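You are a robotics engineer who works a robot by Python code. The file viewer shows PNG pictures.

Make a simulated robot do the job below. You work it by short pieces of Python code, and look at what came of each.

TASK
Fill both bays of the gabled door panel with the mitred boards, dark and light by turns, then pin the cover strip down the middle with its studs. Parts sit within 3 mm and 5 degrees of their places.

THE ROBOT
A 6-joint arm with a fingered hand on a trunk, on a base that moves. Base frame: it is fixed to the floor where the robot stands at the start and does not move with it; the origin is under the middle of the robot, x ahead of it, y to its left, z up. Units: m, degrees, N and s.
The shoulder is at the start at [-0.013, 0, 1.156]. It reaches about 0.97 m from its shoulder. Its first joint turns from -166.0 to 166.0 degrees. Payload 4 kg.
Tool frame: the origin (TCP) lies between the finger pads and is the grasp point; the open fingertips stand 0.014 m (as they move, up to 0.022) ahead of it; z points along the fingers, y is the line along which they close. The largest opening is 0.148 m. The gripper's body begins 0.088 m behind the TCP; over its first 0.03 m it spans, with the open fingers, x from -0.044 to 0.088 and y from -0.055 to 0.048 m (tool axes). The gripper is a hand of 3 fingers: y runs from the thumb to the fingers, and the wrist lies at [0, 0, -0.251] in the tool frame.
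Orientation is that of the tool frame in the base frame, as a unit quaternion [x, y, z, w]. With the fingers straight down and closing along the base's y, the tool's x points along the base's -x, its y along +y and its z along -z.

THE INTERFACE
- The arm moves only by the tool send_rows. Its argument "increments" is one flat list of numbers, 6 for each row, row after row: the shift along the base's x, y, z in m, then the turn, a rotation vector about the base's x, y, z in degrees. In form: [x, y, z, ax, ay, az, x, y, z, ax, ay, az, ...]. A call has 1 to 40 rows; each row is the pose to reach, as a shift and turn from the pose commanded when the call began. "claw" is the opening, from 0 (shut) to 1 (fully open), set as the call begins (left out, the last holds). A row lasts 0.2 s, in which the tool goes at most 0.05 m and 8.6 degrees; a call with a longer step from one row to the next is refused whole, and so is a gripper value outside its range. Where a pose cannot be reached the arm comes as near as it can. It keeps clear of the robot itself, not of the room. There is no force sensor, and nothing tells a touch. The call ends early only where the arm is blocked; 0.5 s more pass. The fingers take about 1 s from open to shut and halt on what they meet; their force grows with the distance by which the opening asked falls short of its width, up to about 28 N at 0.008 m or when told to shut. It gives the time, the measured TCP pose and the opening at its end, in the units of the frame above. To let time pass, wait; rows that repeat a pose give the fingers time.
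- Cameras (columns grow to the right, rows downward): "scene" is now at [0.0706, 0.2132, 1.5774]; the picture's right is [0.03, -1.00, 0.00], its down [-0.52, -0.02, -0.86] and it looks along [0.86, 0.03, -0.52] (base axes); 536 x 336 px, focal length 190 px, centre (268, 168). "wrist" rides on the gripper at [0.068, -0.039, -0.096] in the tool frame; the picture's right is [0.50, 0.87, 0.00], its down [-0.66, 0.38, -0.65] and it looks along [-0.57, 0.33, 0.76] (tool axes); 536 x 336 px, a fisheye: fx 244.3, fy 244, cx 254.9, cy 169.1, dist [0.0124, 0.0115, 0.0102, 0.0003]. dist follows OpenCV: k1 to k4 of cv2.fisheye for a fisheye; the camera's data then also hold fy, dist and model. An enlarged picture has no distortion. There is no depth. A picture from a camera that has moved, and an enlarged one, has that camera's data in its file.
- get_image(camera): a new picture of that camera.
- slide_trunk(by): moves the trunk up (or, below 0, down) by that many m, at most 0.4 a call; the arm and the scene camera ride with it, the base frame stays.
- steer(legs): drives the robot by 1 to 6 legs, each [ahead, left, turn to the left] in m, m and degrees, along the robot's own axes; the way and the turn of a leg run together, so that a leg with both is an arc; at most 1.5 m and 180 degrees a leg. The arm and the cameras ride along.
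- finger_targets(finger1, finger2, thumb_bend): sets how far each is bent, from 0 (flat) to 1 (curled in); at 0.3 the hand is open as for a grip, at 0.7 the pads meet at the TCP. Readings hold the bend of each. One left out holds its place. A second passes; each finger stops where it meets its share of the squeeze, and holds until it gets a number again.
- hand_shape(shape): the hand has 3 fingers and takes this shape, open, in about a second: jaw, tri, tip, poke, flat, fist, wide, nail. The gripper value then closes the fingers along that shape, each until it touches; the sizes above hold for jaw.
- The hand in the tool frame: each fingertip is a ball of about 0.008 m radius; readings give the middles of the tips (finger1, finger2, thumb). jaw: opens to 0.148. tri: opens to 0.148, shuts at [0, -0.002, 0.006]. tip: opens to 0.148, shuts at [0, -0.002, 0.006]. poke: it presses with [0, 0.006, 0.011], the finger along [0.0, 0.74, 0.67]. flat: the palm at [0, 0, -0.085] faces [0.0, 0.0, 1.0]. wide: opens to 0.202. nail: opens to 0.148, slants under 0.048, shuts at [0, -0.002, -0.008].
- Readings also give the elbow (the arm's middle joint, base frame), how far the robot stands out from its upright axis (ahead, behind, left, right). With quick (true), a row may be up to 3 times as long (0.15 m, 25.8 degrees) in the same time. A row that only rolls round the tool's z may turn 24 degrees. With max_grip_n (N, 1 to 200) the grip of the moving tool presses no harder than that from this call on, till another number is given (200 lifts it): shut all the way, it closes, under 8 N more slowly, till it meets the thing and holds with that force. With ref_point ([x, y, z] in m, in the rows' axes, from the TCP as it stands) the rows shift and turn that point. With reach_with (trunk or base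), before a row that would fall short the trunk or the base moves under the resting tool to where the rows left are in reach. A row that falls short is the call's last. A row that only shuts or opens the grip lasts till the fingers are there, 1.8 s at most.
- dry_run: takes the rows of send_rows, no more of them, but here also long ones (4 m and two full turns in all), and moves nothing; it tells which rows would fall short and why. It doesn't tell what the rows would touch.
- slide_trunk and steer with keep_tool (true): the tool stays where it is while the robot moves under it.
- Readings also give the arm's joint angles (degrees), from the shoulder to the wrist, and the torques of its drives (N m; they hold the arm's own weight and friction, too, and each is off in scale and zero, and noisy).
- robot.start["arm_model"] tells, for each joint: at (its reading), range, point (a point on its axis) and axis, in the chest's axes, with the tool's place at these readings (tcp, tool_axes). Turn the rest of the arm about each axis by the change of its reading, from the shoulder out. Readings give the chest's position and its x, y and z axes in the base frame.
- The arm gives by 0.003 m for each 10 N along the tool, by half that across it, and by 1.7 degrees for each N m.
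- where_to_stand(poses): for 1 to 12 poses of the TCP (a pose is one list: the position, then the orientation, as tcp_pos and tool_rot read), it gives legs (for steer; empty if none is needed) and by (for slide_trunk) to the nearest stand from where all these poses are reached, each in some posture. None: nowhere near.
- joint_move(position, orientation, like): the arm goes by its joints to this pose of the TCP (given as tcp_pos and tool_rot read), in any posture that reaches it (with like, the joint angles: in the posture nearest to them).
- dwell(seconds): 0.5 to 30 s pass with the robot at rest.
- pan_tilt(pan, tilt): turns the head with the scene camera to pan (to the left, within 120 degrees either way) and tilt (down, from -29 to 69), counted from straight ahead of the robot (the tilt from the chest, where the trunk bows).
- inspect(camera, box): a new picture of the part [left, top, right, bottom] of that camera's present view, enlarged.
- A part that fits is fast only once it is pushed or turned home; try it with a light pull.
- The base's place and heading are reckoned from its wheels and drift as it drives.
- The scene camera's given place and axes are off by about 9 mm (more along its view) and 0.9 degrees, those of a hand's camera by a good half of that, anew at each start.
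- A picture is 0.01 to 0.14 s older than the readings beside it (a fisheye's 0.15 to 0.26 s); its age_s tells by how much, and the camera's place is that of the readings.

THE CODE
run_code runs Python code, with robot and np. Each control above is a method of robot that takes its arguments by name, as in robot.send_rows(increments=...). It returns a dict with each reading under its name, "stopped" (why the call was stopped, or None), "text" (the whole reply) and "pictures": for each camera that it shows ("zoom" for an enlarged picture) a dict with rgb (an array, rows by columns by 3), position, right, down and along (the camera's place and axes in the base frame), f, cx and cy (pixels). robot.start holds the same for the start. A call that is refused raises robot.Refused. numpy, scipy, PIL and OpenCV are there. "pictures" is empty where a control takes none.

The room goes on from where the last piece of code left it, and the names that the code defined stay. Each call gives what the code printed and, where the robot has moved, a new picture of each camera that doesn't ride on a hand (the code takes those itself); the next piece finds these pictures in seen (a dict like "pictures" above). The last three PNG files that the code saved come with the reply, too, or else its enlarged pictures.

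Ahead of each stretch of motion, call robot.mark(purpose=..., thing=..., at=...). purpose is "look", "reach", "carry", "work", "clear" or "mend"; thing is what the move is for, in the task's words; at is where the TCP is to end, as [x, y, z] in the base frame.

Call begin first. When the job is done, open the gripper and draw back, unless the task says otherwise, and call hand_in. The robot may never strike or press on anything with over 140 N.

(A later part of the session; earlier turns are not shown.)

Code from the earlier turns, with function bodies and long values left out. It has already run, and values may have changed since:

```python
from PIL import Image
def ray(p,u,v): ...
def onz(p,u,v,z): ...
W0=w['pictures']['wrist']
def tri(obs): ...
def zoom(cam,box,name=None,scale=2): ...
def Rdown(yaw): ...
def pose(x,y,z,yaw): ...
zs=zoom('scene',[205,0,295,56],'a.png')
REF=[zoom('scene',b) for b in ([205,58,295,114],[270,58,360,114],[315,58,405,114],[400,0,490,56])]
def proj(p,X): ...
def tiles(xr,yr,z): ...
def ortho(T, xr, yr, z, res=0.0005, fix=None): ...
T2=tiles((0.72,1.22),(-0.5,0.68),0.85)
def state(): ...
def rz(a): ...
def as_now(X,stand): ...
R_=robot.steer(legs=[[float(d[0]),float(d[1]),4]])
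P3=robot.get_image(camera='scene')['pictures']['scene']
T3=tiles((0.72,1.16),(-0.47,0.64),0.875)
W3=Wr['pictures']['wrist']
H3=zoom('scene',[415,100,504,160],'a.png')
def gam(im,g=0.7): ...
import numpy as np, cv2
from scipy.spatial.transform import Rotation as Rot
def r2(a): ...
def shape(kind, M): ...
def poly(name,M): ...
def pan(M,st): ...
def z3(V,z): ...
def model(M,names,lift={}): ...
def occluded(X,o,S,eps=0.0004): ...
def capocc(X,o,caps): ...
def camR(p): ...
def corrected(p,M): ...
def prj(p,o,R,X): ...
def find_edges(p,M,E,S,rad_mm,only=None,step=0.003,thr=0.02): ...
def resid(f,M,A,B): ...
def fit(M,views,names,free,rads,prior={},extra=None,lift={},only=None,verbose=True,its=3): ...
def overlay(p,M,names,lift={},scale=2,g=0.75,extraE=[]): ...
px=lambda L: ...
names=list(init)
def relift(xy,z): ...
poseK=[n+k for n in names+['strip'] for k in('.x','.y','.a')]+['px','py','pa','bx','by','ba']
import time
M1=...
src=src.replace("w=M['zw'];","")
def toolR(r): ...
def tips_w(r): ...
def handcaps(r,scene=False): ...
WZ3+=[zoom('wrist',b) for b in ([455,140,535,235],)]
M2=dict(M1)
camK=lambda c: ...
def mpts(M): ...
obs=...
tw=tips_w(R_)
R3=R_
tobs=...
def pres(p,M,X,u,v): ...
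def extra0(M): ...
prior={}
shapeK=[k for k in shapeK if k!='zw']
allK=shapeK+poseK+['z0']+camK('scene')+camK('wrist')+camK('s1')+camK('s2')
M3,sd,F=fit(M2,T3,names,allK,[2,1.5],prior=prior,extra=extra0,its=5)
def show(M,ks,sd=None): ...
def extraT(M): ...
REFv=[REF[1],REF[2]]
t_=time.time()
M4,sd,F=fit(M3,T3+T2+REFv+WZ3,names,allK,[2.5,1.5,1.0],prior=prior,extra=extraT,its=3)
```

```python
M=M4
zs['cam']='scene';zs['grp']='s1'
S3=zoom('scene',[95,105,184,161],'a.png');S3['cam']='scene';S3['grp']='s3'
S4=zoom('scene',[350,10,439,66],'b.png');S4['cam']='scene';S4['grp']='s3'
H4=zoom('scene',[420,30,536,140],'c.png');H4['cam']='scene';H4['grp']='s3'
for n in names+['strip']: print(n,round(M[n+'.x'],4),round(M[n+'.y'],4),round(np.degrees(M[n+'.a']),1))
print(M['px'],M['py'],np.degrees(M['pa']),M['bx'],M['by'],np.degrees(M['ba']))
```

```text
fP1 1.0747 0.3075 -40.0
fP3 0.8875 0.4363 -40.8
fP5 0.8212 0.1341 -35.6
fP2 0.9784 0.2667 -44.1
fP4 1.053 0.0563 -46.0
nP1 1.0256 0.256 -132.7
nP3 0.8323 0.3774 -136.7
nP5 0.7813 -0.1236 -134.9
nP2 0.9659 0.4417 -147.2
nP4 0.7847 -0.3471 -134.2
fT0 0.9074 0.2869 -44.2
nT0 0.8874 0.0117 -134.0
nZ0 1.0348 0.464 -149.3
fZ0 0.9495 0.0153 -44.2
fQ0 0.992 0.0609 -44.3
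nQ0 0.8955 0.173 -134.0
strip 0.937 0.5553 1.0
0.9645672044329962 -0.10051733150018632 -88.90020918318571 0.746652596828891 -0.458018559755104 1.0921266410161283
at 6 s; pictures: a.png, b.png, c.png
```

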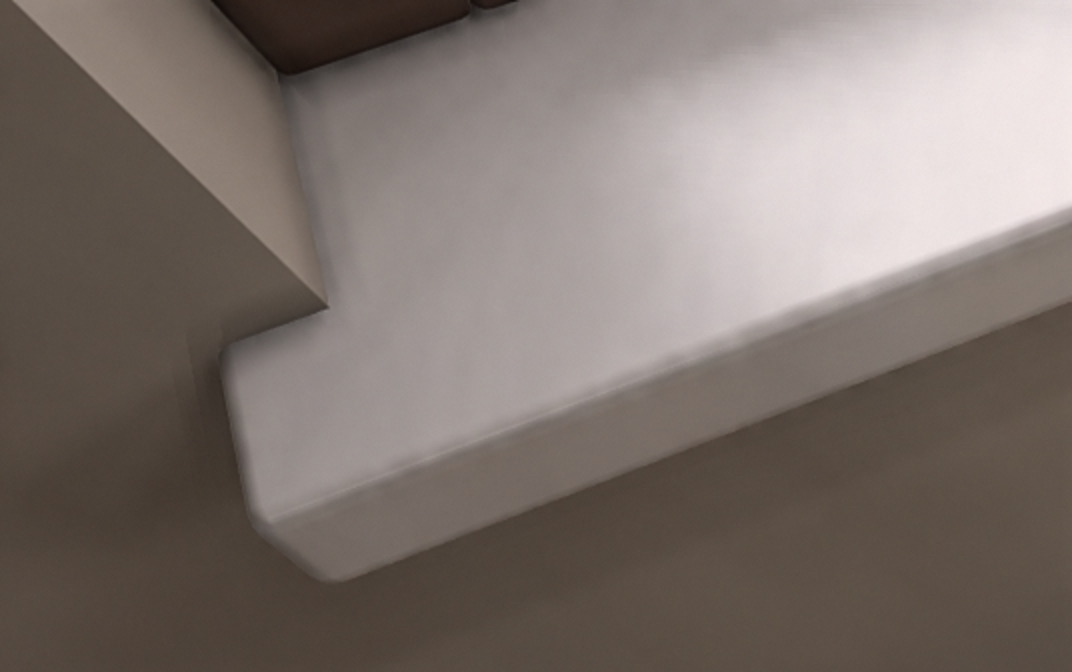

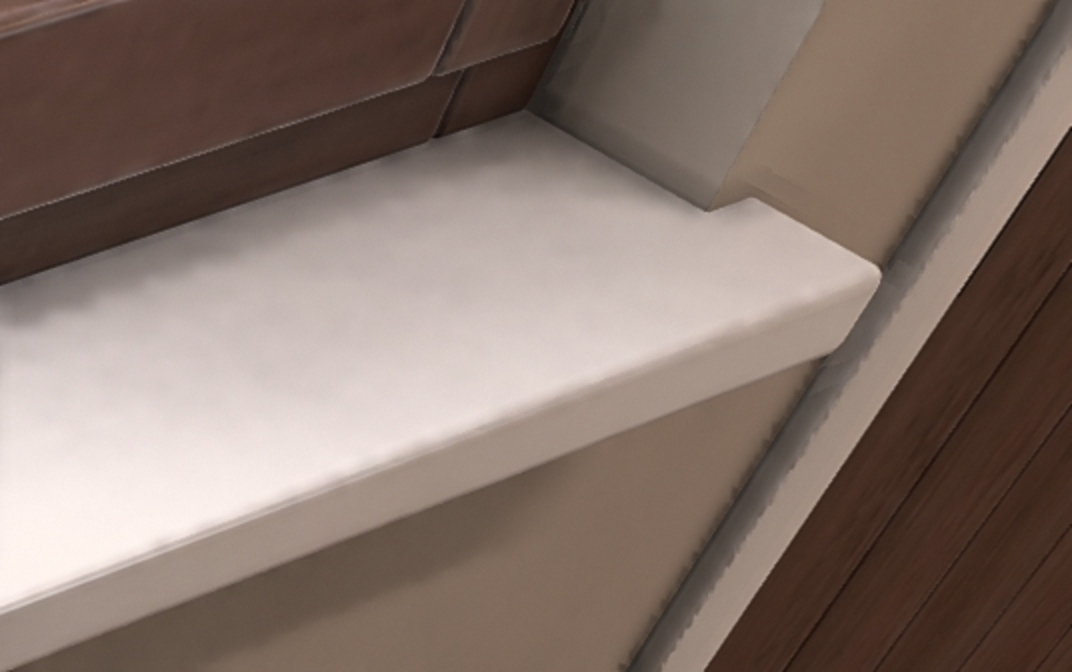

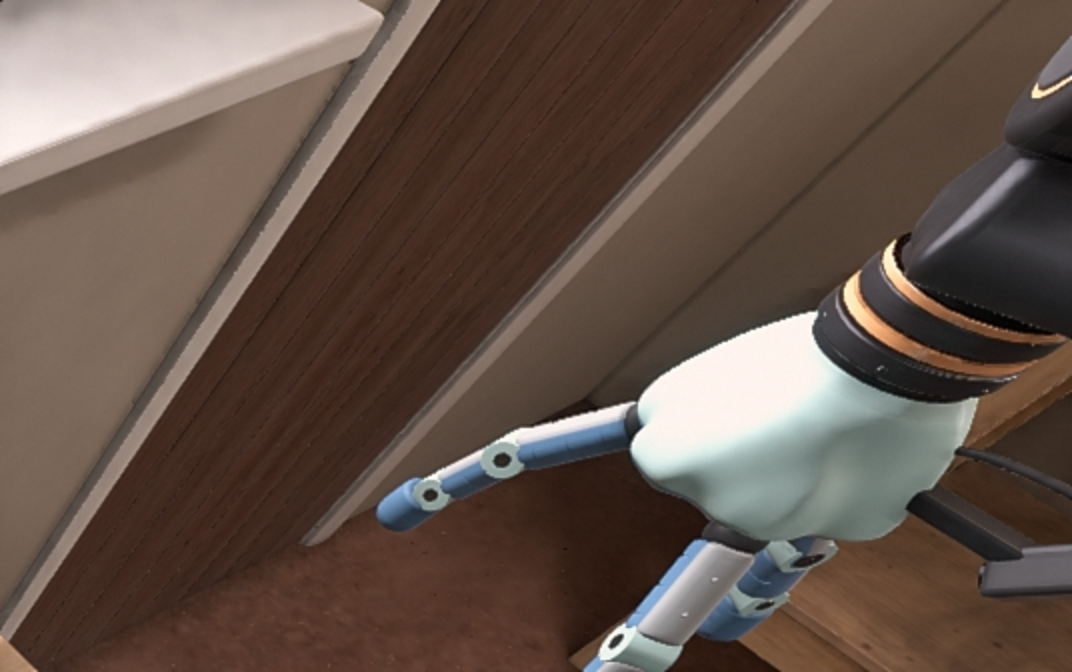

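```python
def cray(p,M,u,v):
    o,R=corrected(p,M)
    if p.get('dist') is not None:
        K=np.array([[p['f'],0,p['cx']],[0,p['fy'],p['cy']],[0,0,1.]])
        x,y=cv2.fisheye.undistortPoints(np.array([[[u-.5,v-.5]]],float),K,np.array(p['dist'],float))[0,0]
    else: x=(u-p['cx'])/p['f'];y=(v-p['cy'])/p['f']
    d=R@[x,y,1];return o,d/np.linalg.norm(d)
def ctri(M,obs):
    A=np.zeros((3,3));b=np.zeros(3);L=[cray(p,M,u,v) for p,u,v in obs]
    for o,d in L: Q=np.eye(3)-np.outer(d,d);A+=Q;b+=Q@o
    X=np.linalg.solve(A,b);return X.round(4),np.round([np.linalg.norm(np.cross(d,X-o)) for o,d in L],4)
def conz(p,M,u,v,z):
    o,d=cray(p,M,u,v);return o+d*(z-o[2])/d[2]
print('wall corner',ctri(M,[(zs,223/2,177/2),(S3,329/2,308/2)]))
print('top front',ctri(M,[(zs,146/2,259/2),(S3,258/2,525/2)]))
print('bot front',ctri(M,[(zs,161/2,334/2),(S3,325/2,587/2)]))
zt=ctri(M,[(zs,223/2,177/2),(S3,329/2,308/2)])[0][2]
print([conz(p,M,u/2,v/2,zt).round(4) for p,u,v in[(S3,258,525),(S3,1070,218),(S4,0,610),(S4,881,270),(S4,707,211)]])
# wrist size: distance of silhouette rays from the tool axis
t=np.array(R3['tcp_pos'])
for u,v in[(815,330),(1015,385),(885,250),(912,228),(950,185),(1005,135),(1020,95),(1055,50)]:
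    o,d=cray(H4,M,u/2,v/2);n=np.cross(d,[0,0,1]);n/=np.linalg.norm(n);s=((t-o)[:2]@d[:2])/(d[:2]@d[:2]);print((u,v),'radius',round(abs(n@(t-o)),4),'height over tcp',round(o[2]+s*d[2]-t[2],3))
```

```text
wall corner (array([1.1236, 0.3828, 1.0792]), array([0.0004, 0.0004]))
top front (array([1.0663, 0.4074, 1.0766]), array([0.0005, 0.0005]))
bot front (array([1.0654, 0.4079, 1.052 ]), array([0.0001, 0.0001]))
[array([1.0633, 0.4055, 1.0792]), array([1.0672, 0.2147, 1.0792]), array([ 1.0784, -0.4205,  1.0792]), array([ 1.0895, -0.823 ,  1.0792]), array([ 1.1472, -0.8004,  1.0792])]
(815, 330) radius 0.0216 height over tcp 0.141
(1015, 385) radius 0.0325 height over tcp 0.153
(885, 250) radius 0.0268 height over tcp 0.17
(912, 228) radius 0.0266 height over tcp 0.179
(950, 185) radius 0.0291 height over tcp 0.193
(1005, 135) radius 0.0297 height over tcp 0.209
(1020, 95) radius 0.0357 height over tcp 0.219
(1055, 50) radius 0.0387 height over tcp 0.231
at 6 s; pictures: none, as the robot has not moved
```

```python
CMD=dict(p=np.array(R_['tcp_pos'],float),R=Rot.from_quat(R_['tool_rot']))
LOG=[]
def yaw_of(R):
    y=R.as_matrix()[:,1];return np.degrees(np.arctan2(y[1],y[0]))-90
def plan(wps,vmax=0.04,amax=0.022,rmax=7.5,blend=0.03):
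    # wps: list of (pos,Rot); smooth path from the commanded pose
    P=[CMD['p']]+[np.array(w[0],float) for w in wps];Rs=[CMD['R']]+[w[1] for w in wps]
    V=[np.zeros(3)];Q=[]
    from scipy.spatial.transform import Slerp
    sl=Slerp(np.arange(len(Rs)),Rot.concatenate(Rs))
    L=[max(np.linalg.norm(P[i+1]-P[i]),1e-6) for i in range(len(P)-1)]
    pts=[np.r_[P[0],0]]
    for i in range(1,len(P)-1):
        a=min(blend/L[i-1],0.5);b=min(blend/L[i],0.5);C=np.r_[P[i],i];A=C+(np.r_[P[i-1],i-1]-C)*a;B=C+(np.r_[P[i+1],i+1]-C)*b
        pts+=list(np.linspace(pts[-1],A,12)[1:])
        pts+=[(1-u)**2*A+2*u*(1-u)*C+u*u*B for u in np.linspace(0,1,12)[1:]]
    pts+=list(np.linspace(pts[-1],np.r_[P[-1],len(P)-1],12)[1:]);pts=np.array(pts);pts[:,3]=np.clip(pts[:,3],0,len(P)-1)
    RR=sl(pts[:,3]);da=np.degrees((RR[1:]*RR[:-1].inv()).magnitude());dp=np.linalg.norm(np.diff(pts[:,:3],axis=0),axis=1)
    s=np.r_[0,np.cumsum(np.maximum(dp,da/rmax*vmax)+1e-9)];S=s[-1]
    v=min(vmax,np.sqrt(S*amax));T=S/v+v/amax;n=max(1,int(np.ceil(T)));t=np.arange(1,n+1)/n*T;ta=v/amax
    ss=np.where(t<ta,0.5*amax*t**2,np.where(t>T-ta,S-0.5*amax*(T-t)**2,v*(t-ta/2)))
    q=np.array([np.interp(ss,s,pts[:,k]) for k in range(4)]).T;q[-1]=pts[-1]
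    return q[:,:3],sl(q[:,3])
def rows_of(Pp,Rr): return [float(x) for x in np.c_[Pp-CMD['p'],np.degrees((Rr*CMD['R'].inv()).as_rotvec())].ravel()]
def go(wps,gap=None,dry=False,grip=None,**kw):
    global R_
    Pp,Rr=plan(wps,**kw);inc=rows_of(Pp,Rr)
    d=robot.dry_run(increments=inc)
    if not d['text'].startswith('every'): raise RuntimeError(d['text'])
    if dry: print(len(Pp),'rows ok');return
    a=dict(increments=inc)
    if gap is not None:a['claw']=float(gap/0.148)
    if grip is not None:a['max_grip_n']=grip
    R_=robot.send_rows(**a)
    if R_['stopped']:
        print('STOPPED',R_['text']);CMD['p']=np.array(R_['tcp_pos']);CMD['R']=Rot.from_quat(R_['tool_rot']);raise RuntimeError('stopped')
    CMD['p']=Pp[-1].copy();CMD['R']=Rr[-1];rep();return R_
def rep():
    e=(np.array(R_['tcp_pos'])-CMD['p'])*1000;er=np.degrees((Rot.from_quat(R_['tool_rot'])*CMD['R'].inv()).as_rotvec())
    LOG.append((CMD['p'].copy(),CMD['R'],{k:v for k,v in R_.items() if k not in('pictures','text')}))
    print('t',R_['clock'],'tcp',R_['tcp_pos'],'err',e.round(1),er.round(2),'gap',R_['finger_gap'],'tips',R_['fingertips'])
def claw(gap,grip=None):
    global R_
    a=dict(increments=[0.]*6,claw=float(gap/0.148))
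    if grip is not None:a['max_grip_n']=grip
    R_=robot.send_rows(**a);rep()
    if R_['stopped']:print(R_['stopped'])
tgt=np.array([M['nT0.x'],M['nT0.y'],0.855]);psi=np.degrees(M['nT0.a'])+45
robot.mark(purpose="reach",thing="dark triangular board for the near bay",at=list(map(float,tgt)))
go([(tgt+[-0.02,-0.10,0.085],Rdown(psi+10)),(tgt+[0,0,0.05],Rdown(psi))],gap=0.054,blend=0.08)
print(R_['text'])
W=robot.get_image(camera='wrist')['pictures']['wrist']
Image.fromarray(W['rgb']).resize((1608,1008),Image.LANCZOS).save('w.png')
```

```text
t 9.9 tcp [0.8864, 0.013, 0.9065] err [-1.   1.3  1.5] [-0.16  0.32 -0.06] gap 0.0558 tips [[0.0298, 0.0178, 0.0066], [-0.0298, 0.0177, 0.0053], [-0.0002, -0.0351, 0.005]]
clock: 9.9
tcp_pos: [0.8864, 0.013, 0.9065]
tool_rot: [0.701, 0.713, -0.003, -0.001]
finger_gap: 0.0558
shape: jaw
bend: [0.56, 0.56, 0.55]
fingertips: [[0.0298, 0.0178, 0.0066], [-0.0298, 0.0177, 0.0053], [-0.0002, -0.0351, 0.005]]
joint angles: [-25.0, 29.2, 0.0, 118.0, -5.0, 28.2, 1.1]
joint torques: [0.03, -16.09, -1.45, -3.96, -0.12, 0.09, 0.13]
elbow: [0.693, 0.0075, 1.4465]
joints allow a turn about the tool's z of: [170.0, -170.0]
trunk travel left (down, up): [-0.303, 0.014]
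robot x, y, heading: [0.465, 0.0236, -26.9]
stands out: [0.449, 0.26, 0.335, 0.26]
chest position: [0.4247, 0.0438, 1.1596]
chest axes: [[0.8865, -0.4532, -0.0937], [0.4552, 0.8904, 0.0], [0.0834, -0.0426, 0.9956]]
head pan, tilt: [0.0, 59.9]
at 10 s; pictures: scene, w.png
```

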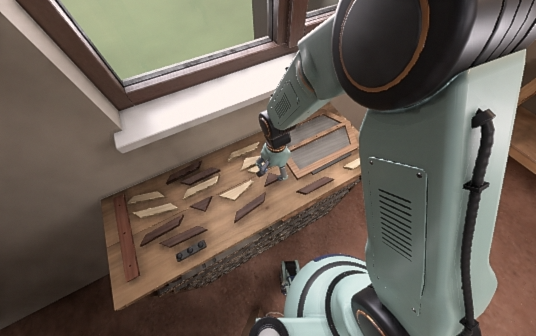

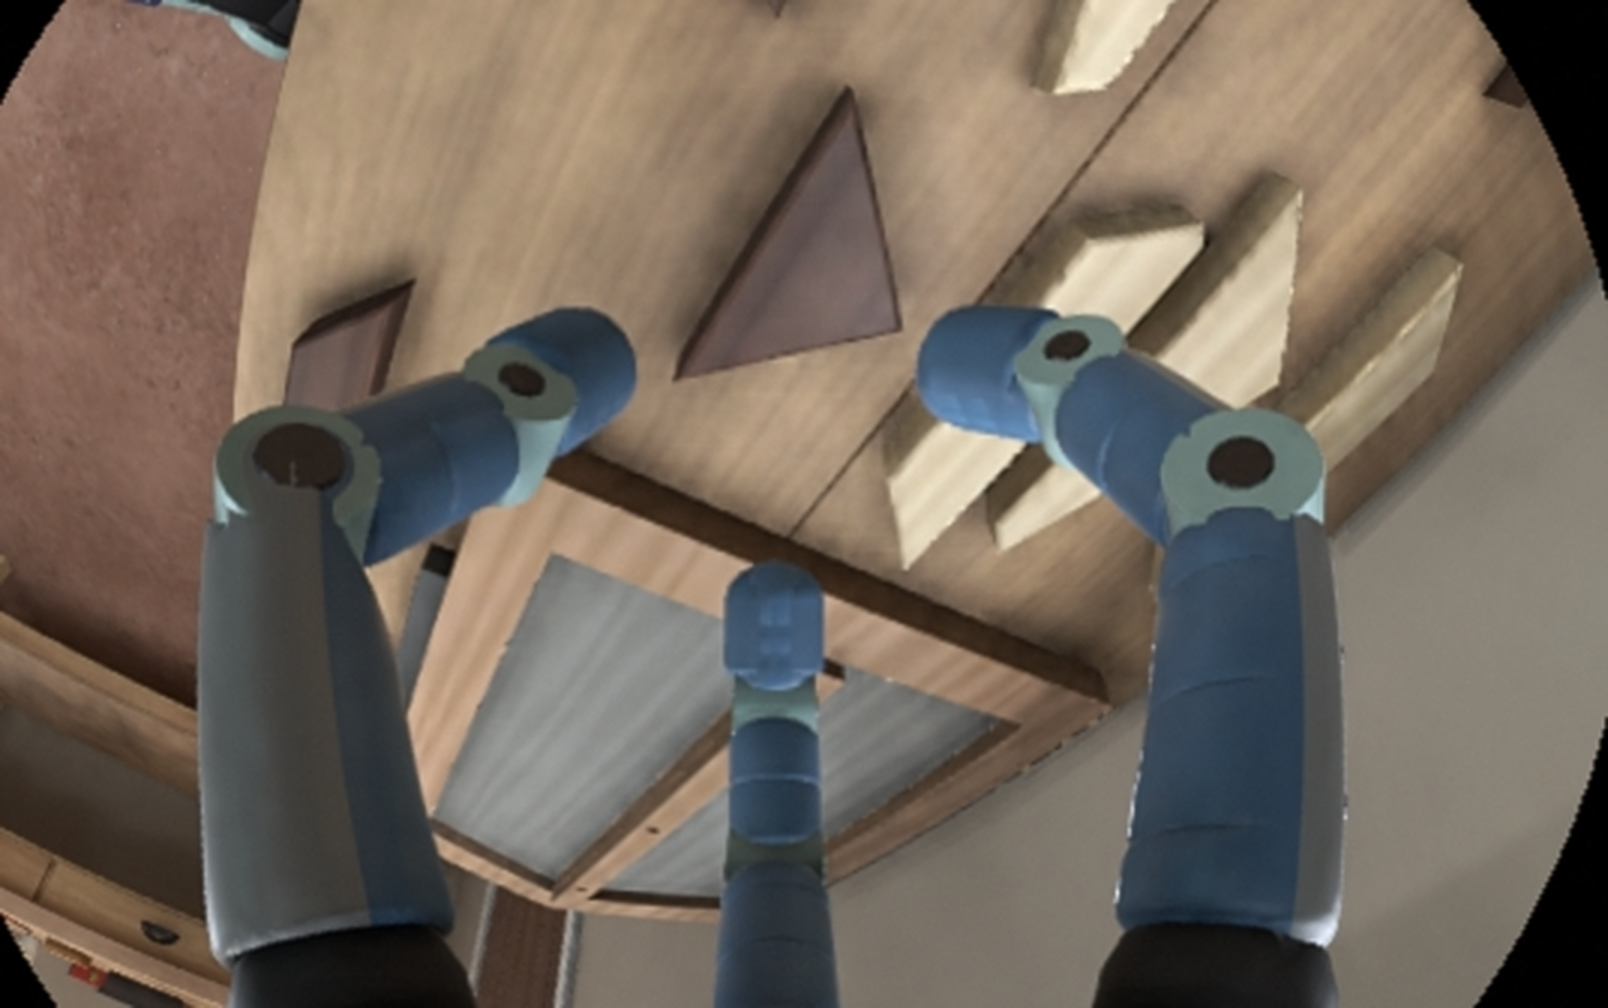

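```python
def cam_in_tool(W,r):
    R=toolR(r);return (R.T@(W['position']-np.array(r['tcp_pos']))*1000).round(1),np.degrees(Rot.from_matrix(R.T@camR(W)).as_rotvec()).round(2)
print(cam_in_tool(W0,robot.start),cam_in_tool(W3,R3),cam_in_tool(W,R_))
P=robot.get_image(camera='scene')['pictures']['scene'];print(P['position'],P['along'],P['right']);print(P3['position'],P3['along'],P3['right'])
NV=[0]
def wviews(boxes=None):
    NV[0]+=1
    boxes=boxes or [[120,0,260,130],[240,0,380,130],[360,20,500,170],[130,130,270,290],[250,130,390,290],[40,50,170,190]]
    L=[]
    for b in boxes:
        z=zoom('wrist',b);z['cam']='wrist';z['grp']='w%d'%NV[0];z['caps']=handcaps(R_);L.append(z)
    return L
def sview(X,half=(44,28)):
    P=robot.get_image(camera='scene')['pictures']['scene'];P['cam']='scene'
    o,R=corrected(P,M);u,v=prj(P,o,R,np.array(X))[0]
    l=int(np.clip(u-half[0],0,536-2*half[0]));t=int(np.clip(v-half[1],0,336-2*half[1]))
    z=zoom('scene',[l,t,l+2*half[0]+1,t+2*half[1]]);z['cam']='scene';z['grp']='s3';z['caps']=handcaps(R_,True);return z
V1=wviews();R4=R_;W4=W
S5=sview(np.array(R_['tcp_pos'])+[0,0,0.01])
def dots(im,p,M,X,scale=2,rad=0.008):
    o,R=corrected(p,M)
    for x in np.atleast_2d(X):
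        v=x-o;v/=np.linalg.norm(v);a=np.cross(v,[0.3,0.1,1]);a/=np.linalg.norm(a);b=np.cross(v,a)
        C=x+rad*(np.cos(np.linspace(0,6.28,30))[:,None]*a+np.sin(np.linspace(0,6.28,30))[:,None]*b)
        for u,vv in prj(p,o,R,C)*scale-0.5: cv2.circle(im,(int(u*16),int(vv*16)),16,(255,255,0),-1,cv2.LINE_AA,4)
    return im
Image.fromarray(dots(overlay(S5,M,names),S5,M,tips_w(R_))).save('a.png')
Z=zoom('wrist',[170,60,350,240]);Z['cam']='wrist'
Image.fromarray(dots(overlay(Z,M,names),Z,M,tips_w(R_))).save('b.png')
```

```text
(array([ 66.2, -39.9, -96.7]), array([-36.83, -21.2 ,  57.45])) (array([ 67.2, -37.9, -97.4]), array([-36.92, -21.28,  57.37])) (array([ 66.9, -38.3, -96.9]), array([-37.05, -21.19,  57.28]))
[0.597  0.1914 1.5327] [ 0.4464 -0.2281 -0.8653] [-0.455  -0.8905  0.    ]
[0.5964 0.1904 1.5328] [ 0.4466 -0.2277 -0.8652] [-4.551e-01 -8.904e-01 -5.000e-04]
at 10 s; pictures: a.png, b.png
```

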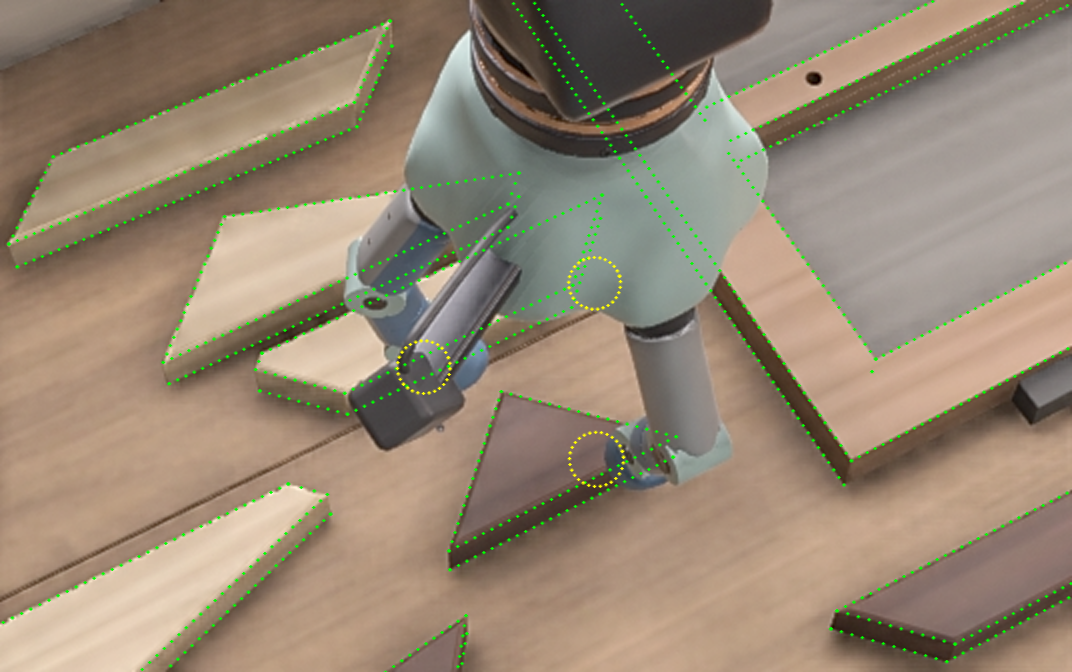

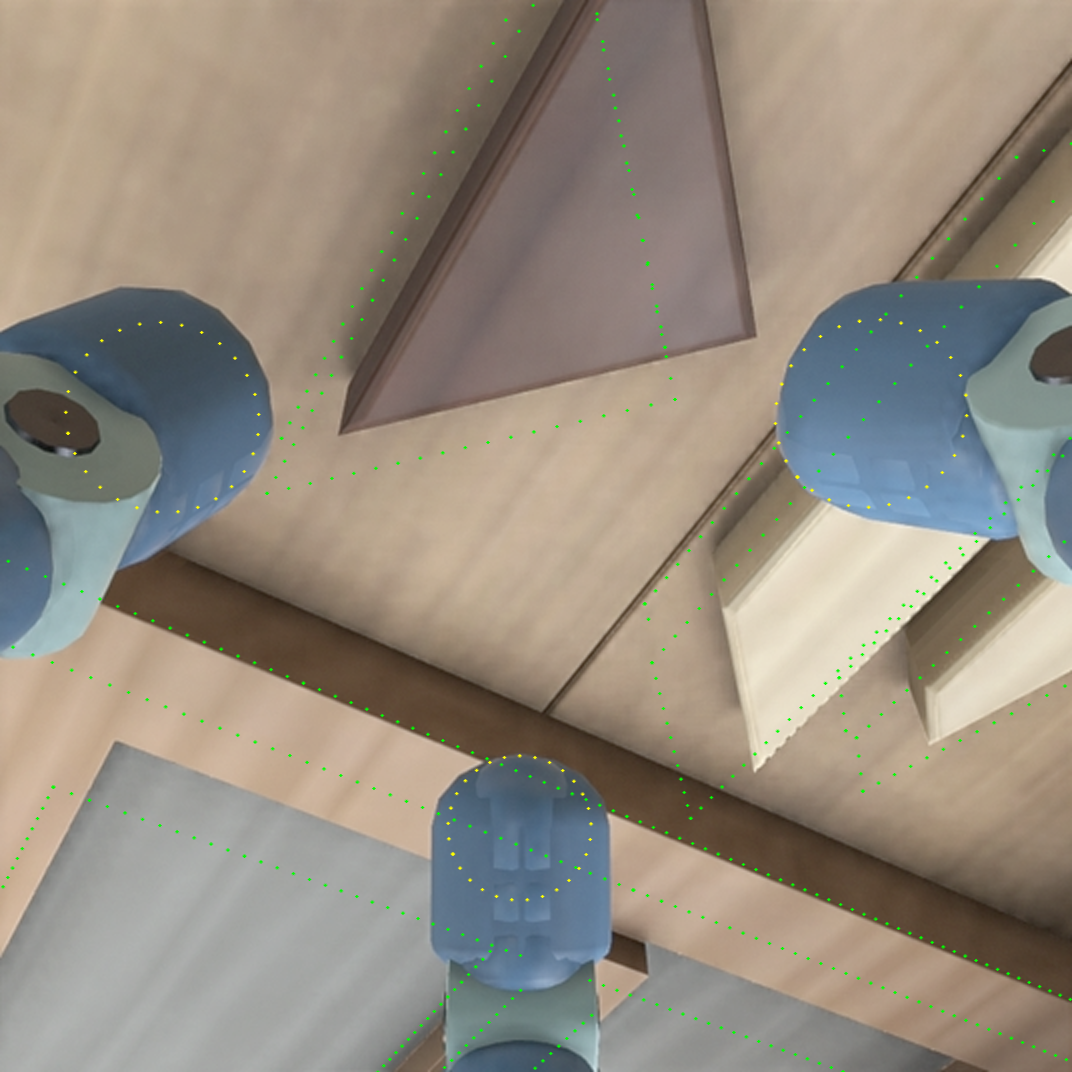

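```python
def addgrp(M,g,st=0.0006,sr=0.001):
    for i in range(3):
        M.setdefault(g+'.t%d'%i,0.);M.setdefault(g+'.r%d'%i,0.);prior[g+'.t%d'%i]=(0,st);prior[g+'.r%d'%i]=(0,sr)
Z['grp']='w1';Z['caps']=handcaps(R4);addgrp(M,'w1');addgrp(M,'w0')
for t in WZ3+[W3]:t['grp']='w0'
tw4=tips_w(R4)
Zt=dict(Z);Zt['grp']=None;W3t=dict(W3);W3t['grp']=None
tw=tips_w(R3)
tobs=[(H3,tw[1],155/2,152/2,1.5),(H3,tw[0],392/2,590/2,1.5),(W3t,tw[2],327/3,252/3,1.5),(W3t,tw[0],1224/3,252/3,1.5),(W3t,tw[1],772/3,732/3,1.5),
(S5,tw4[2],633/2,462/2,1),(S5,tw4[0],460/2,364/2,1),(Zt,tw4[1],260,414,1),(Zt,tw4[2],85,202.5,1.2),(Zt,tw4[0],436.5,204,1.2)]
def extraT(M): return np.concatenate([pres(p,M,X,u,v)/s for p,X,u,v,s in tobs])
def extra1(M):
    V=z3(poly('nT0',M),M['z0']+M['tb']);ia=V[:,0].argmax();ir=V[:,1].argmin();D=mpts(M)
    return np.r_[extraT(M),pres(Z,M,V[ia],378,168.5)/.3,pres(Z,M,V[ir],169.5,217.5)/.3,pres(Z,M,D['E'],57.5,370.5)/.3]
allK=shapeK+poseK+['z0']+camK('scene')+camK('wrist')+camK('s1')+camK('s2')+camK('w0')+camK('w1')
M5,sd,F=fit(M,T3+T2+REFv+WZ3,names,allK,[1.0],prior=prior,extra=extra1,its=5)
VIEWS=T3+T2+REFv+WZ3+V1
M5,sd,F=fit(M5,VIEWS,names,allK,[2,1.0],prior=prior,extra=extraT,its=3)
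show(M5,shapeK+['z0']+camK('scene')+camK('wrist')+camK('w0')+camK('w1'),sd);print(extraT(M5).round(1))
Image.fromarray(dots(overlay(S5,M5,names),S5,M5,tips_w(R_))).save('a.png')
Image.fromarray(dots(overlay(Z,M5,names),Zt,M5,tips_w(R_))).save('b.png')
```

```text
rad 1.0 n 12687 med|r| mm 0.105 extra rms 0.77
rad 2 n 14063 med|r| mm 0.117 extra rms 0.84
rad 1.0 n 13934 med|r| mm 0.109 extra rms 0.83
{'tb': (15.64, 0.1), 'w': (94.39, 0.2), 'p': (38.46, 0.12), 'c0': (60.8, 0.29), 'za': (62.4, 0.32), 'zb': (100.88, 0.35), 'qi': (13.64, 0.34), 'qo': (60.85, 0.34), 'a': (8.14, 0.08), 'W': (95.02, 0.18), 'l1': (269.1, 0.41), 'l2': (314.76, 0.46), 'fw': (28.11, 0.09), 'fh': (18.9, 0.2), 'fl': (9.84, 0.23), 'sh': (27.12, 0.23), 'sl': (314.21, 0.72), 'sw': (38.11, 0.24), 'st': (9.45, 0.24), 'bl': (1098.85, 1.56), 'z0': (820.38, 0.79), 'scene.t0': (1.31, 1.03), 'scene.t1': (-0.48, 0.81), 'scene.t2': (15.01, 1.06), 'scene.r0': (-1.19, 0.05), 'scene.r1': (0.09, 0.07), 'scene.r2': (0.68, 0.07), 'wrist.t0': (-2.15, 0.49), 'wrist.t1': (0.84, 0.45), 'wrist.t2': (3.83, 0.76), 'wrist.r0': (0.42, 0.06), 'wrist.r1': (-0.25, 0.07), 'wrist.r2': (0.04, 0.08), 'w0.t0': (-0.8, 0.52), 'w0.t1': (-0.19, 0.57), 'w0.t2': (0.22, 0.47), 'w0.r0': (-0.0, 0.05), 'w0.r1': (-0.01, 0.05), 'w0.r2': (0.03, 0.04), 'w1.t0': (0.21, 0.51), 'w1.t1': (-0.93, 0.5), 'w1.t2': (0.4, 0.47), 'w1.r0': (0.0, 0.05), 'w1.r1': (0.01, 0.05), 'w1.r2': (-0.04, 0.04)}
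[ 1.9  2.8  0.9 -1.   0.8  0.3 -0.3  0.6  0.2 -1.4  0.2 -2.4  0.8 -0.
  0.5 -1.2  0.3  0.5 -0.2 -0.1]
at 10 s; pictures: a.png, b.png
```

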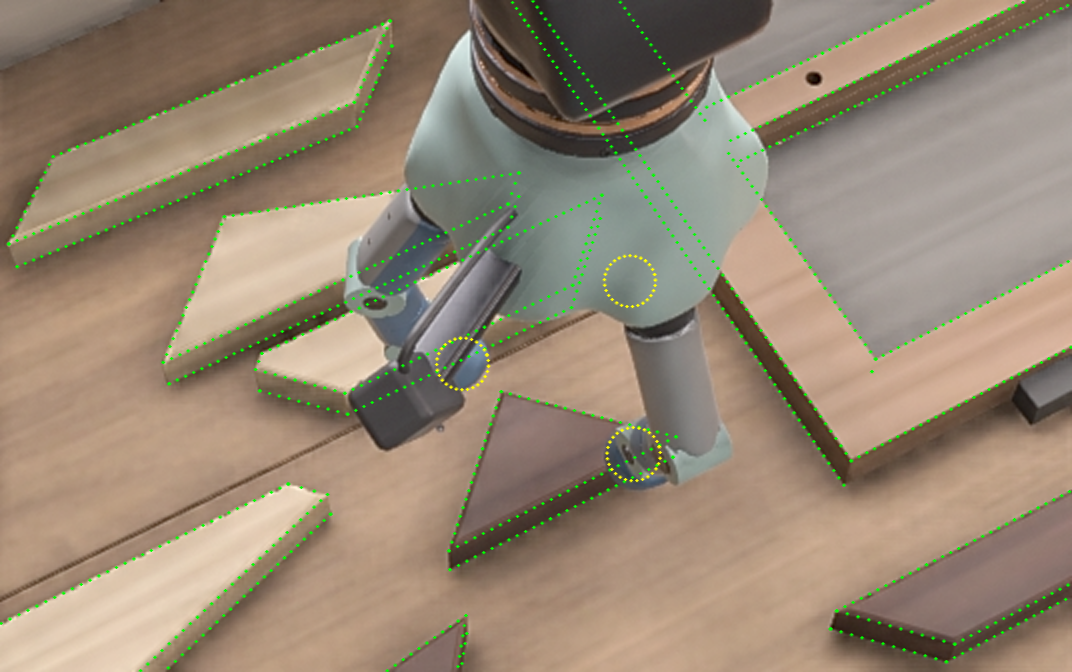

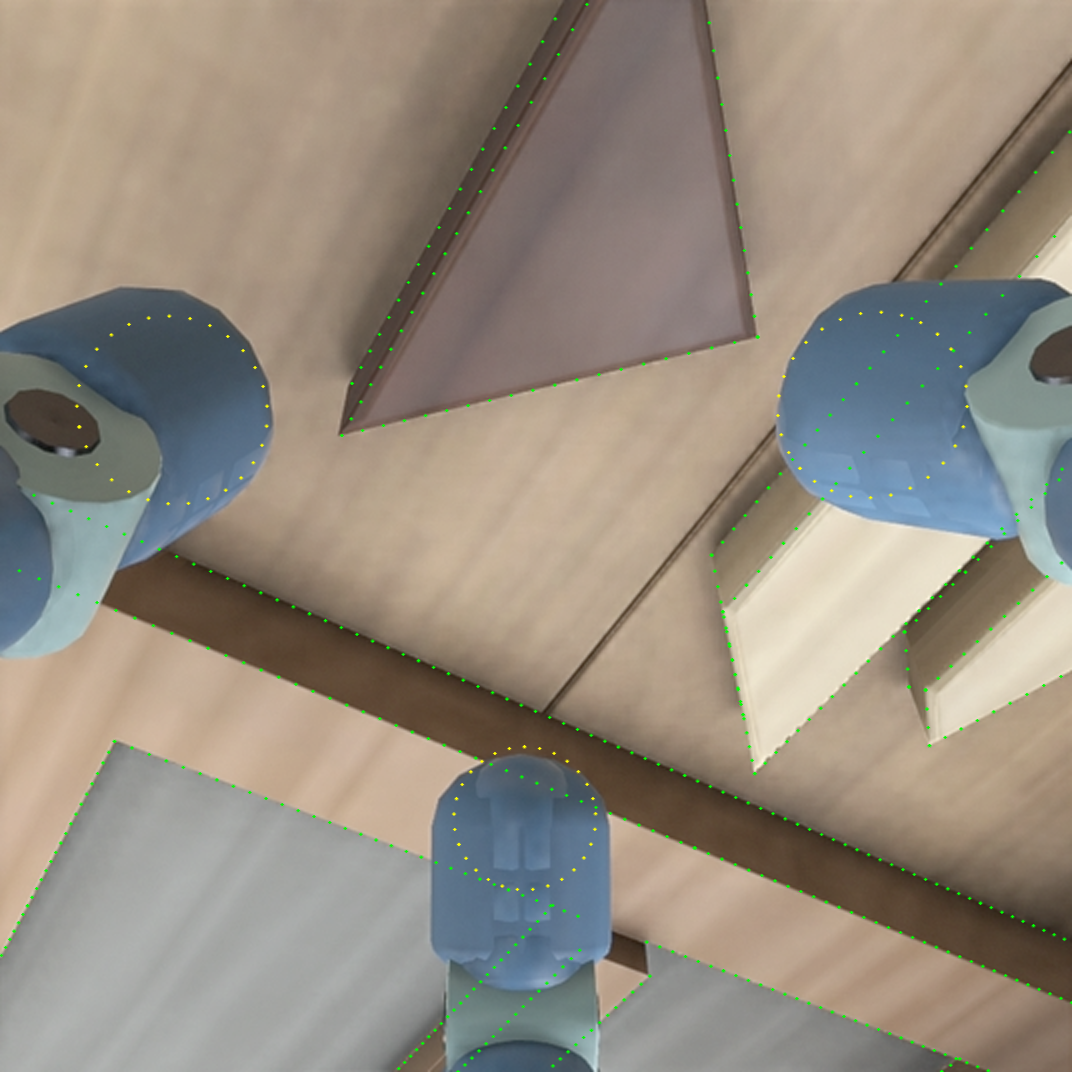

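```python
src=src.replace("""        T=z3(V,zb+M['tb']);B=z3(V,zb)
        for i in range(len(V)):
            j=(i+1)%len(V);E.append((T[i],T[j],n+':t%d'%i));E.append((B[i],B[j],n+':b%d'%i))
        S.append((V,zb,zb+M['tb']))""","""        gr=np.array([M.get(n+'.gx',0),M.get(n+'.gy',0)]);c=np.array([M[n+'.x'],M[n+'.y']]);up=np.r_[-gr,1.]
        B=z3(V,zb);B[:,2]+=(V-c)@gr;T=B+up*M['tb']
        for i in range(len(V)):
            j=(i+1)%len(V);E.append((T[i],T[j],n+':t%d'%i));E.append((B[i],B[j],n+':b%d'%i))
            e=T[j]-T[i];e/=np.linalg.norm(e);sh=(up-np.array([e[1],-e[0],0]))*0.0014
            E.append((T[i]+sh+e*0.001,T[j]+sh-e*0.001,n+':c%d'%i))
        S.append((V,zb,zb+M['tb'],gr,c))""")
src=src.replace("""    D=o-X;occ=np.zeros(len(X),bool)
    for V,z0,z1 in S:
""","""    X0,o0=X,o;occ=np.zeros(len(X),bool)
    for s_ in S:
        V,z0,z1=s_[:3];X,o=X0,o0
        if len(s_)>3 and np.any(s_[3]):
            X=X0.copy();o=o0.copy();X[:,2]-=(X[:,:2]-s_[4])@s_[3];o[2]-=(o[:2]-s_[4])@s_[3];X[:,:2]+=np.outer(X[:,2]-z0,s_[3]);o[:2]+=(o[2]-z0)*s_[3]
        D=o-X
""")
src=src.replace("""            if abs(n3[k,2])<0.2: ok[k]=False
""","""            if abs(n3[k,2])<0.2: ok[k]=False
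        if E[idx[k]][2][0] in 'nf' and tag[0] in 'tc':
            front=-(v[k]@np.array([d[k,1],-d[k,0],1.]))>0
            if front!=(tag[0]=='t'): ok[k]=False
""")
open('lib.py','w').write(src);exec(src)
M=M5
CT=[];
def add_ct(W,r):
    R=toolR(r);CT.append(np.r_[R.T@(W['position']-np.array(r['tcp_pos'])),Rot.from_matrix(R.T@camR(W)).as_rotvec()])
add_ct(W0,robot.start);add_ct(W3,R3);add_ct(W4,R4)
def cam_tool(M):
    c=np.mean(CT,0);R=Rot.from_rotvec(c[3:]).as_matrix();o=c[:3]+R@np.array([M['wrist.t%d'%i] for i in range(3)])
    return o,R@Rot.from_rotvec([M['wrist.r%d'%i] for i in range(3)]).as_matrix()
def true_tool(v,M):
    o,R=corrected(v,M);oc,Rc=cam_tool(M);Rt=R@Rc.T;return o-Rt@oc,Rot.from_matrix(Rt)
M,sd,F=fit(M,VIEWS,names,allK,[1.0],prior=prior,extra=extraT,its=2)
show(M,shapeK+['z0'])
pt,Rt=true_tool(V1[0],M);print(pt.round(4),R_['tcp_pos'],CMD['p'].round(4),np.degrees((Rt*CMD['R'].inv()).as_rotvec()).round(2))
for n in names+['strip']: print(n,round(M[n+'.x'],4),round(M[n+'.y'],4),round(np.degrees(M[n+'.a']),1))
print(M['px'],M['py'],np.degrees(M['pa']),M['bx'],M['by'],np.degrees(M['ba']))
def pdist(A,B):
    def pe(P,Q):
        best=9
        for i in range(len(Q)):
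            a,b=Q[i],Q[(i+1)%len(Q)];t=np.clip((P-a)@(b-a)/((b-a)@(b-a)),0,1);best=min(best,np.linalg.norm(P-a-t[:,None]*(b-a),axis=1).min())
        return best
    return min(pe(A,B),pe(B,A))
for i,a in enumerate(names):
    for b in names[i+1:]:
        d=pdist(poly(a,M),poly(b,M))
        if d<0.03:print(a,b,round(d*1000,1))
zs['grp']='s1';zt=ctri(M,[(zs,223/2,177/2),(S3,329/2,308/2)])[0];print(zt,[conz(p,M,u/2,v/2,zt[2]).round(4) for p,u,v in[(S3,258,525),(S3,1070,218),(S4,0,610)]])
```

```text
rad 1.0 n 13920 med|r| mm 0.107 extra rms 0.83
{'tb': (15.63,), 'w': (94.39,), 'p': (38.45,), 'c0': (60.8,), 'za': (62.41,), 'zb': (100.9,), 'qi': (13.63,), 'qo': (60.84,), 'a': (8.14,), 'W': (95.03,), 'l1': (269.11,), 'l2': (314.77,), 'fw': (28.11,), 'fh': (18.93,), 'fl': (9.87,), 'sh': (27.15,), 'sl': (314.26,), 'sw': (38.11,), 'st': (9.44,), 'bl': (1098.91,), 'z0': (820.33,)}
[0.8872 0.0122 0.9069] [0.8864, 0.013, 0.9065] [0.8874 0.0117 0.905 ] [-0.21  0.24  0.  ]
fP1 1.0859 0.3236 -40.1
fP3 0.8945 0.4556 -40.9
fP5 0.8262 0.1465 -35.7
fP2 0.9873 0.2819 -44.1
fP4 1.0632 0.0665 -46.1
nP1 1.0356 0.2709 -132.8
nP3 0.838 0.3954 -136.8
nP5 0.785 -0.1169 -135.0
nP2 0.9747 0.461 -147.3
nP4 0.7881 -0.3455 -134.3
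fT0 0.9147 0.3027 -44.3
nT0 0.8938 0.0212 -134.1
nZ0 1.0453 0.4837 -149.4
fZ0 0.9572 0.0247 -44.3
fQ0 1.0005 0.0694 -44.4
nQ0 0.9027 0.1842 -134.1
strip 0.9455 0.5773 0.9
0.9724013444526773 -0.0936262908378639 -88.99616115161953 0.7490229631365972 -0.4589096985703376 0.9998567721900916
fP1 nP1 23.7
fP3 nP3 25.3
fP5 nT0 23.2
fP2 nP1 19.7
fP4 fQ0 23.7
fT0 nQ0 29.8
nT0 fZ0 24.7
fZ0 fQ0 12.7
[1.1359 0.4004 1.079 ] [array([1.0743, 0.4237, 1.079 ]), array([1.0779, 0.2285, 1.079 ]), array([ 1.0882, -0.421 ,  1.079 ])]
at 10 s; pictures: none, as the robot has not moved
```

```python
OFF=dict(p=pt-CMD['p'],R=Rt*CMD['R'].inv())
def C(p,R): return (np.array(p)-OFF['p'],OFF['R'].inv()*R)   # true pose -> command
a=M['nT0.a'];psi=np.degrees(a)+45
c=np.array([M['nT0.x'],M['nT0.y']])+0.0005*np.array([np.cos(np.radians(psi+90)),np.sin(np.radians(psi+90))])
g=np.r_[c,M['z0']+0.013+0.006]
robot.mark(purpose="reach",thing="dark triangular board for the near bay",at=list(map(float,g)))
go([C(g+[0,0,0.025],Rdown(psi)),C(g,Rdown(psi))],vmax=0.025,amax=0.012,blend=0.01)
V2=wviews();R5=R_;add_ct(V2[0],R_)
claw(0,grip=5)
V3=wviews();R6=R_;add_ct(V3[0],R_);print(R_['text'])
Z=zoom('wrist',[170,50,350,230],'b.png')
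S6=sview(g);Image.fromarray(dots(overlay(S6,M,names),S6,M,tips_w(R_))).save('a.png')
```

```text
t 11.3 tcp [0.8959, 0.0198, 0.8383] err [ 1.4 -1.   0.8] [ 0.04 -0.17  0.2 ] gap 0.0558 tips [[0.0298, 0.0178, 0.0066], [-0.0298, 0.0177, 0.0053], [-0.0002, -0.0351, 0.005]]
t 15.0 tcp [0.8956, 0.0197, 0.8382] err [ 1.1 -1.1  0.7] [ 0.04 -0.17  0.2 ] gap 0.0 tips [[0.0082, 0.0051, 0.0074], [-0.0079, 0.0046, 0.007], [0.0004, -0.0052, 0.0063]]
clock: 15.0
tcp_pos: [0.8956, 0.0197, 0.8382]
tool_rot: [0.7, 0.714, 0.004, 0.001]
finger_gap: 0.0
shape: jaw
bend: [0.68, 0.68, 0.7]
fingertips: [[0.0082, 0.0051, 0.0074], [-0.0079, 0.0046, 0.007], [0.0004, -0.0052, 0.0063]]
joint angles: [-25.5, 38.9, 0.0, 115.9, -6.0, 20.0, 2.8]
joint torques: [-0.89, -17.12, -1.24, -3.43, -0.14, 0.22, 0.14]
elbow: [0.7361, 0.0125, 1.4017]
joints allow a turn about the tool's z of: [170.0, -170.0]
trunk travel left (down, up): [-0.303, 0.014]
robot x, y, heading: [0.465, 0.0237, -26.9]
stands out: [0.443, 0.26, 0.335, 0.26]
chest position: [0.4247, 0.0438, 1.1596]
chest axes: [[0.8865, -0.4532, -0.0937], [0.4552, 0.8904, 0.0], [0.0834, -0.0426, 0.9956]]
head pan, tilt: [0.0, 59.9]
at 15 s; pictures: scene, b.png, a.png
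```

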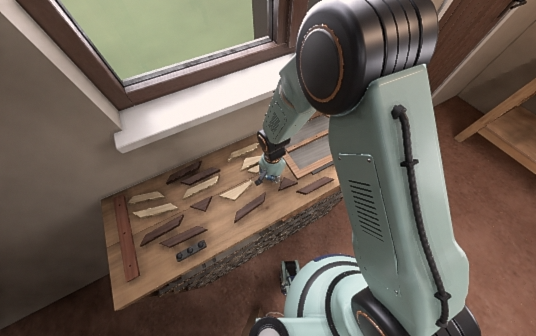

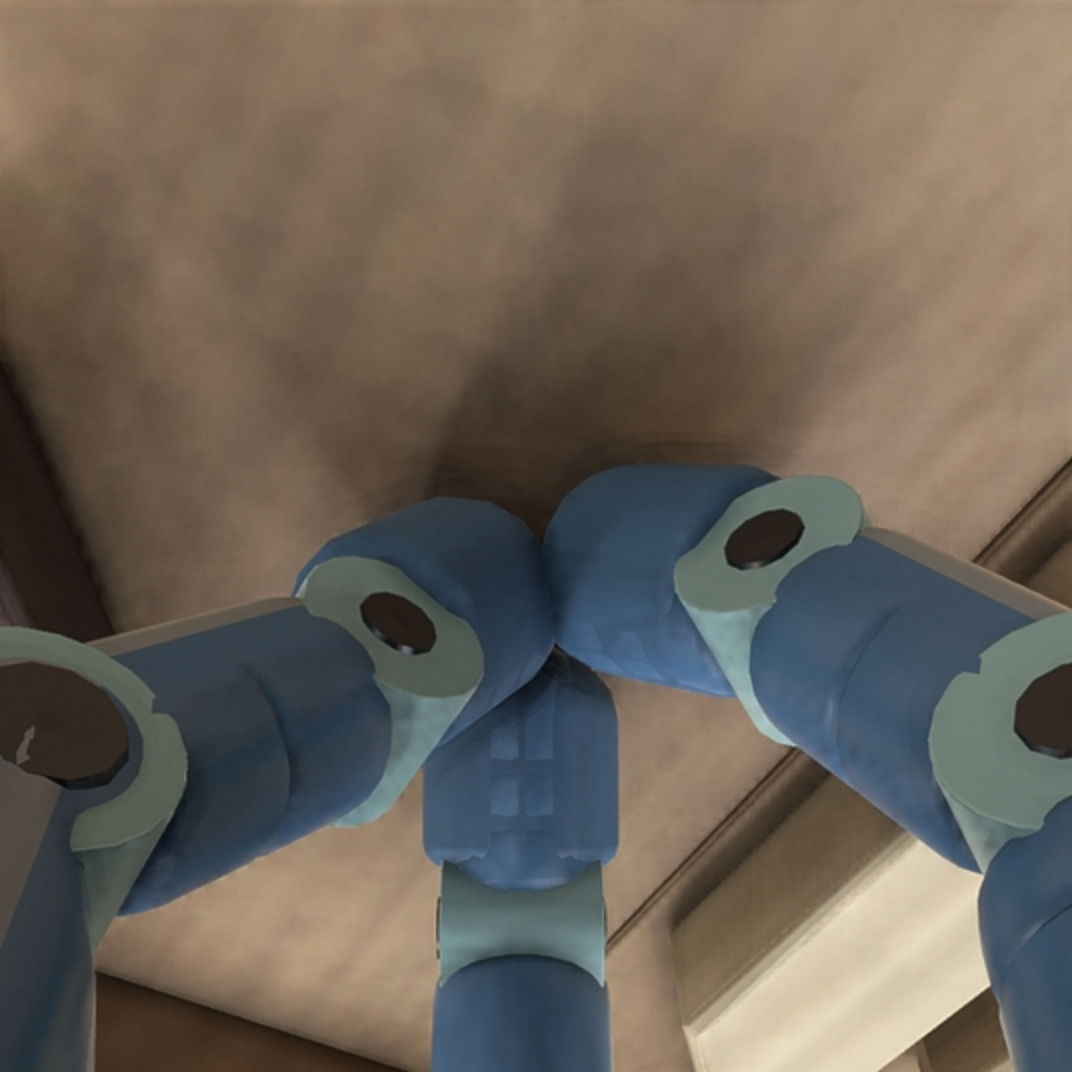

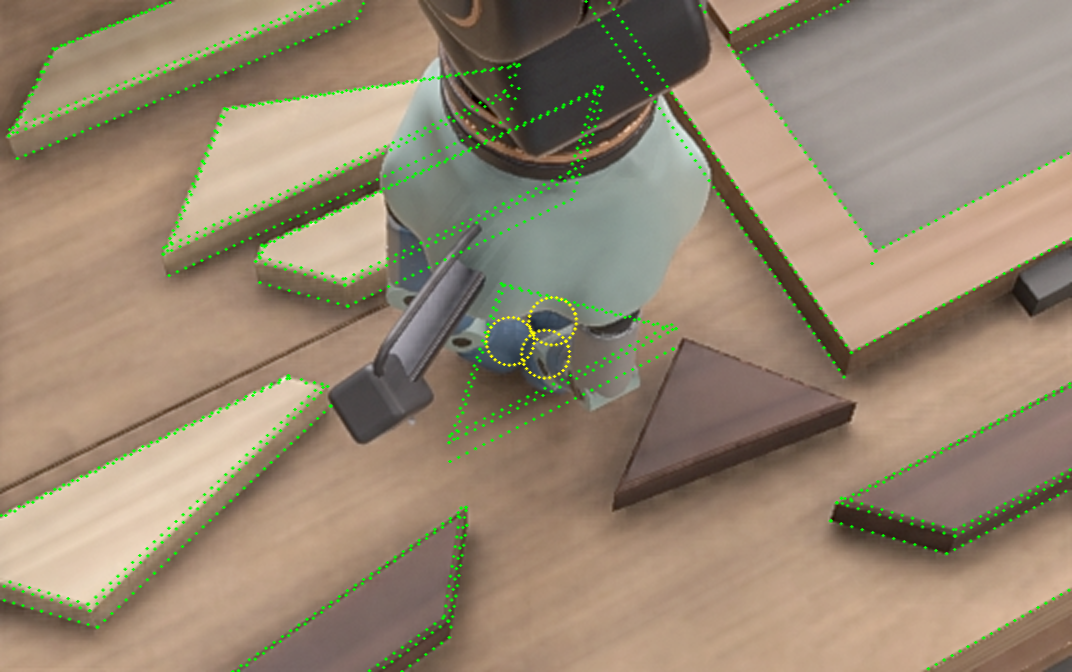

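```python
def locate(V,M,nm,rads=(3,1.5,0.8),free=(),lift={},pri={},verbose=True,only=None):
    g=V[0]['grp'];addgrp(M,g,0.0008,0.0012);P=dict(prior);P.update(pri)
    M_,sd,F=fit(M,V,nm,camK(g)+list(free),rads,prior=P,lift=lift,verbose=False,its=3,only=only)
    E,_=model(M_,nm,lift);A=np.array([e[0] for e in E]);B=np.array([e[1] for e in E]);r=np.concatenate([resid(f,M_,A,B) for f in F])
    if verbose:print(g,'n',len(r),'med',np.median(abs(r)).round(3));show(M_,camK(g)+list(free),sd)
    return M_,sd,F
M,sd,F=locate(V2,M,names)
pt,Rt=true_tool(V2[0],M);print(pt.round(4),R5['tcp_pos'],CMD['p'].round(4),np.degrees((Rt*Rdown(psi).inv()).as_rotvec()).round(2))
tp=pt+Rt.apply(R5['fingertips']);print(tp.round(4),tp[:,2]-M['z0'])
Image.fromarray(dots(overlay(V2[0],M,names),V2[0],M,tp)).save('a.png')
Image.fromarray(dots(overlay(V2[1],M,names),V2[1],M,tp)).save('b.png')
Image.fromarray(np.hstack([dots(overlay(V2[k],M,names,scale=1),V2[k],M,tp,scale=1) for k in(3,4)])).save('c.png')
```

```text
w2 n 460 med 0.082
{'w2.t0': (-0.24, 0.22), 'w2.t1': (-0.59, 0.27), 'w2.t2': (0.32, 0.22), 'w2.r0': (-0.0, 0.05), 'w2.r1': (-0.01, 0.05), 'w2.r2': (-0.05, 0.05)}
[0.896  0.0205 0.8388] [0.8959, 0.0198, 0.8383] [0.8945 0.0208 0.8375] [ 0.19 -0.37  0.19]
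[[ 0.9133  0.0506  0.8324]
 [ 0.9143 -0.009   0.8335]
 [ 0.8609  0.0196  0.8335]] [0.01205661 0.01316127 0.013215  ]
at 15 s; pictures: a.png, b.png, c.png
```

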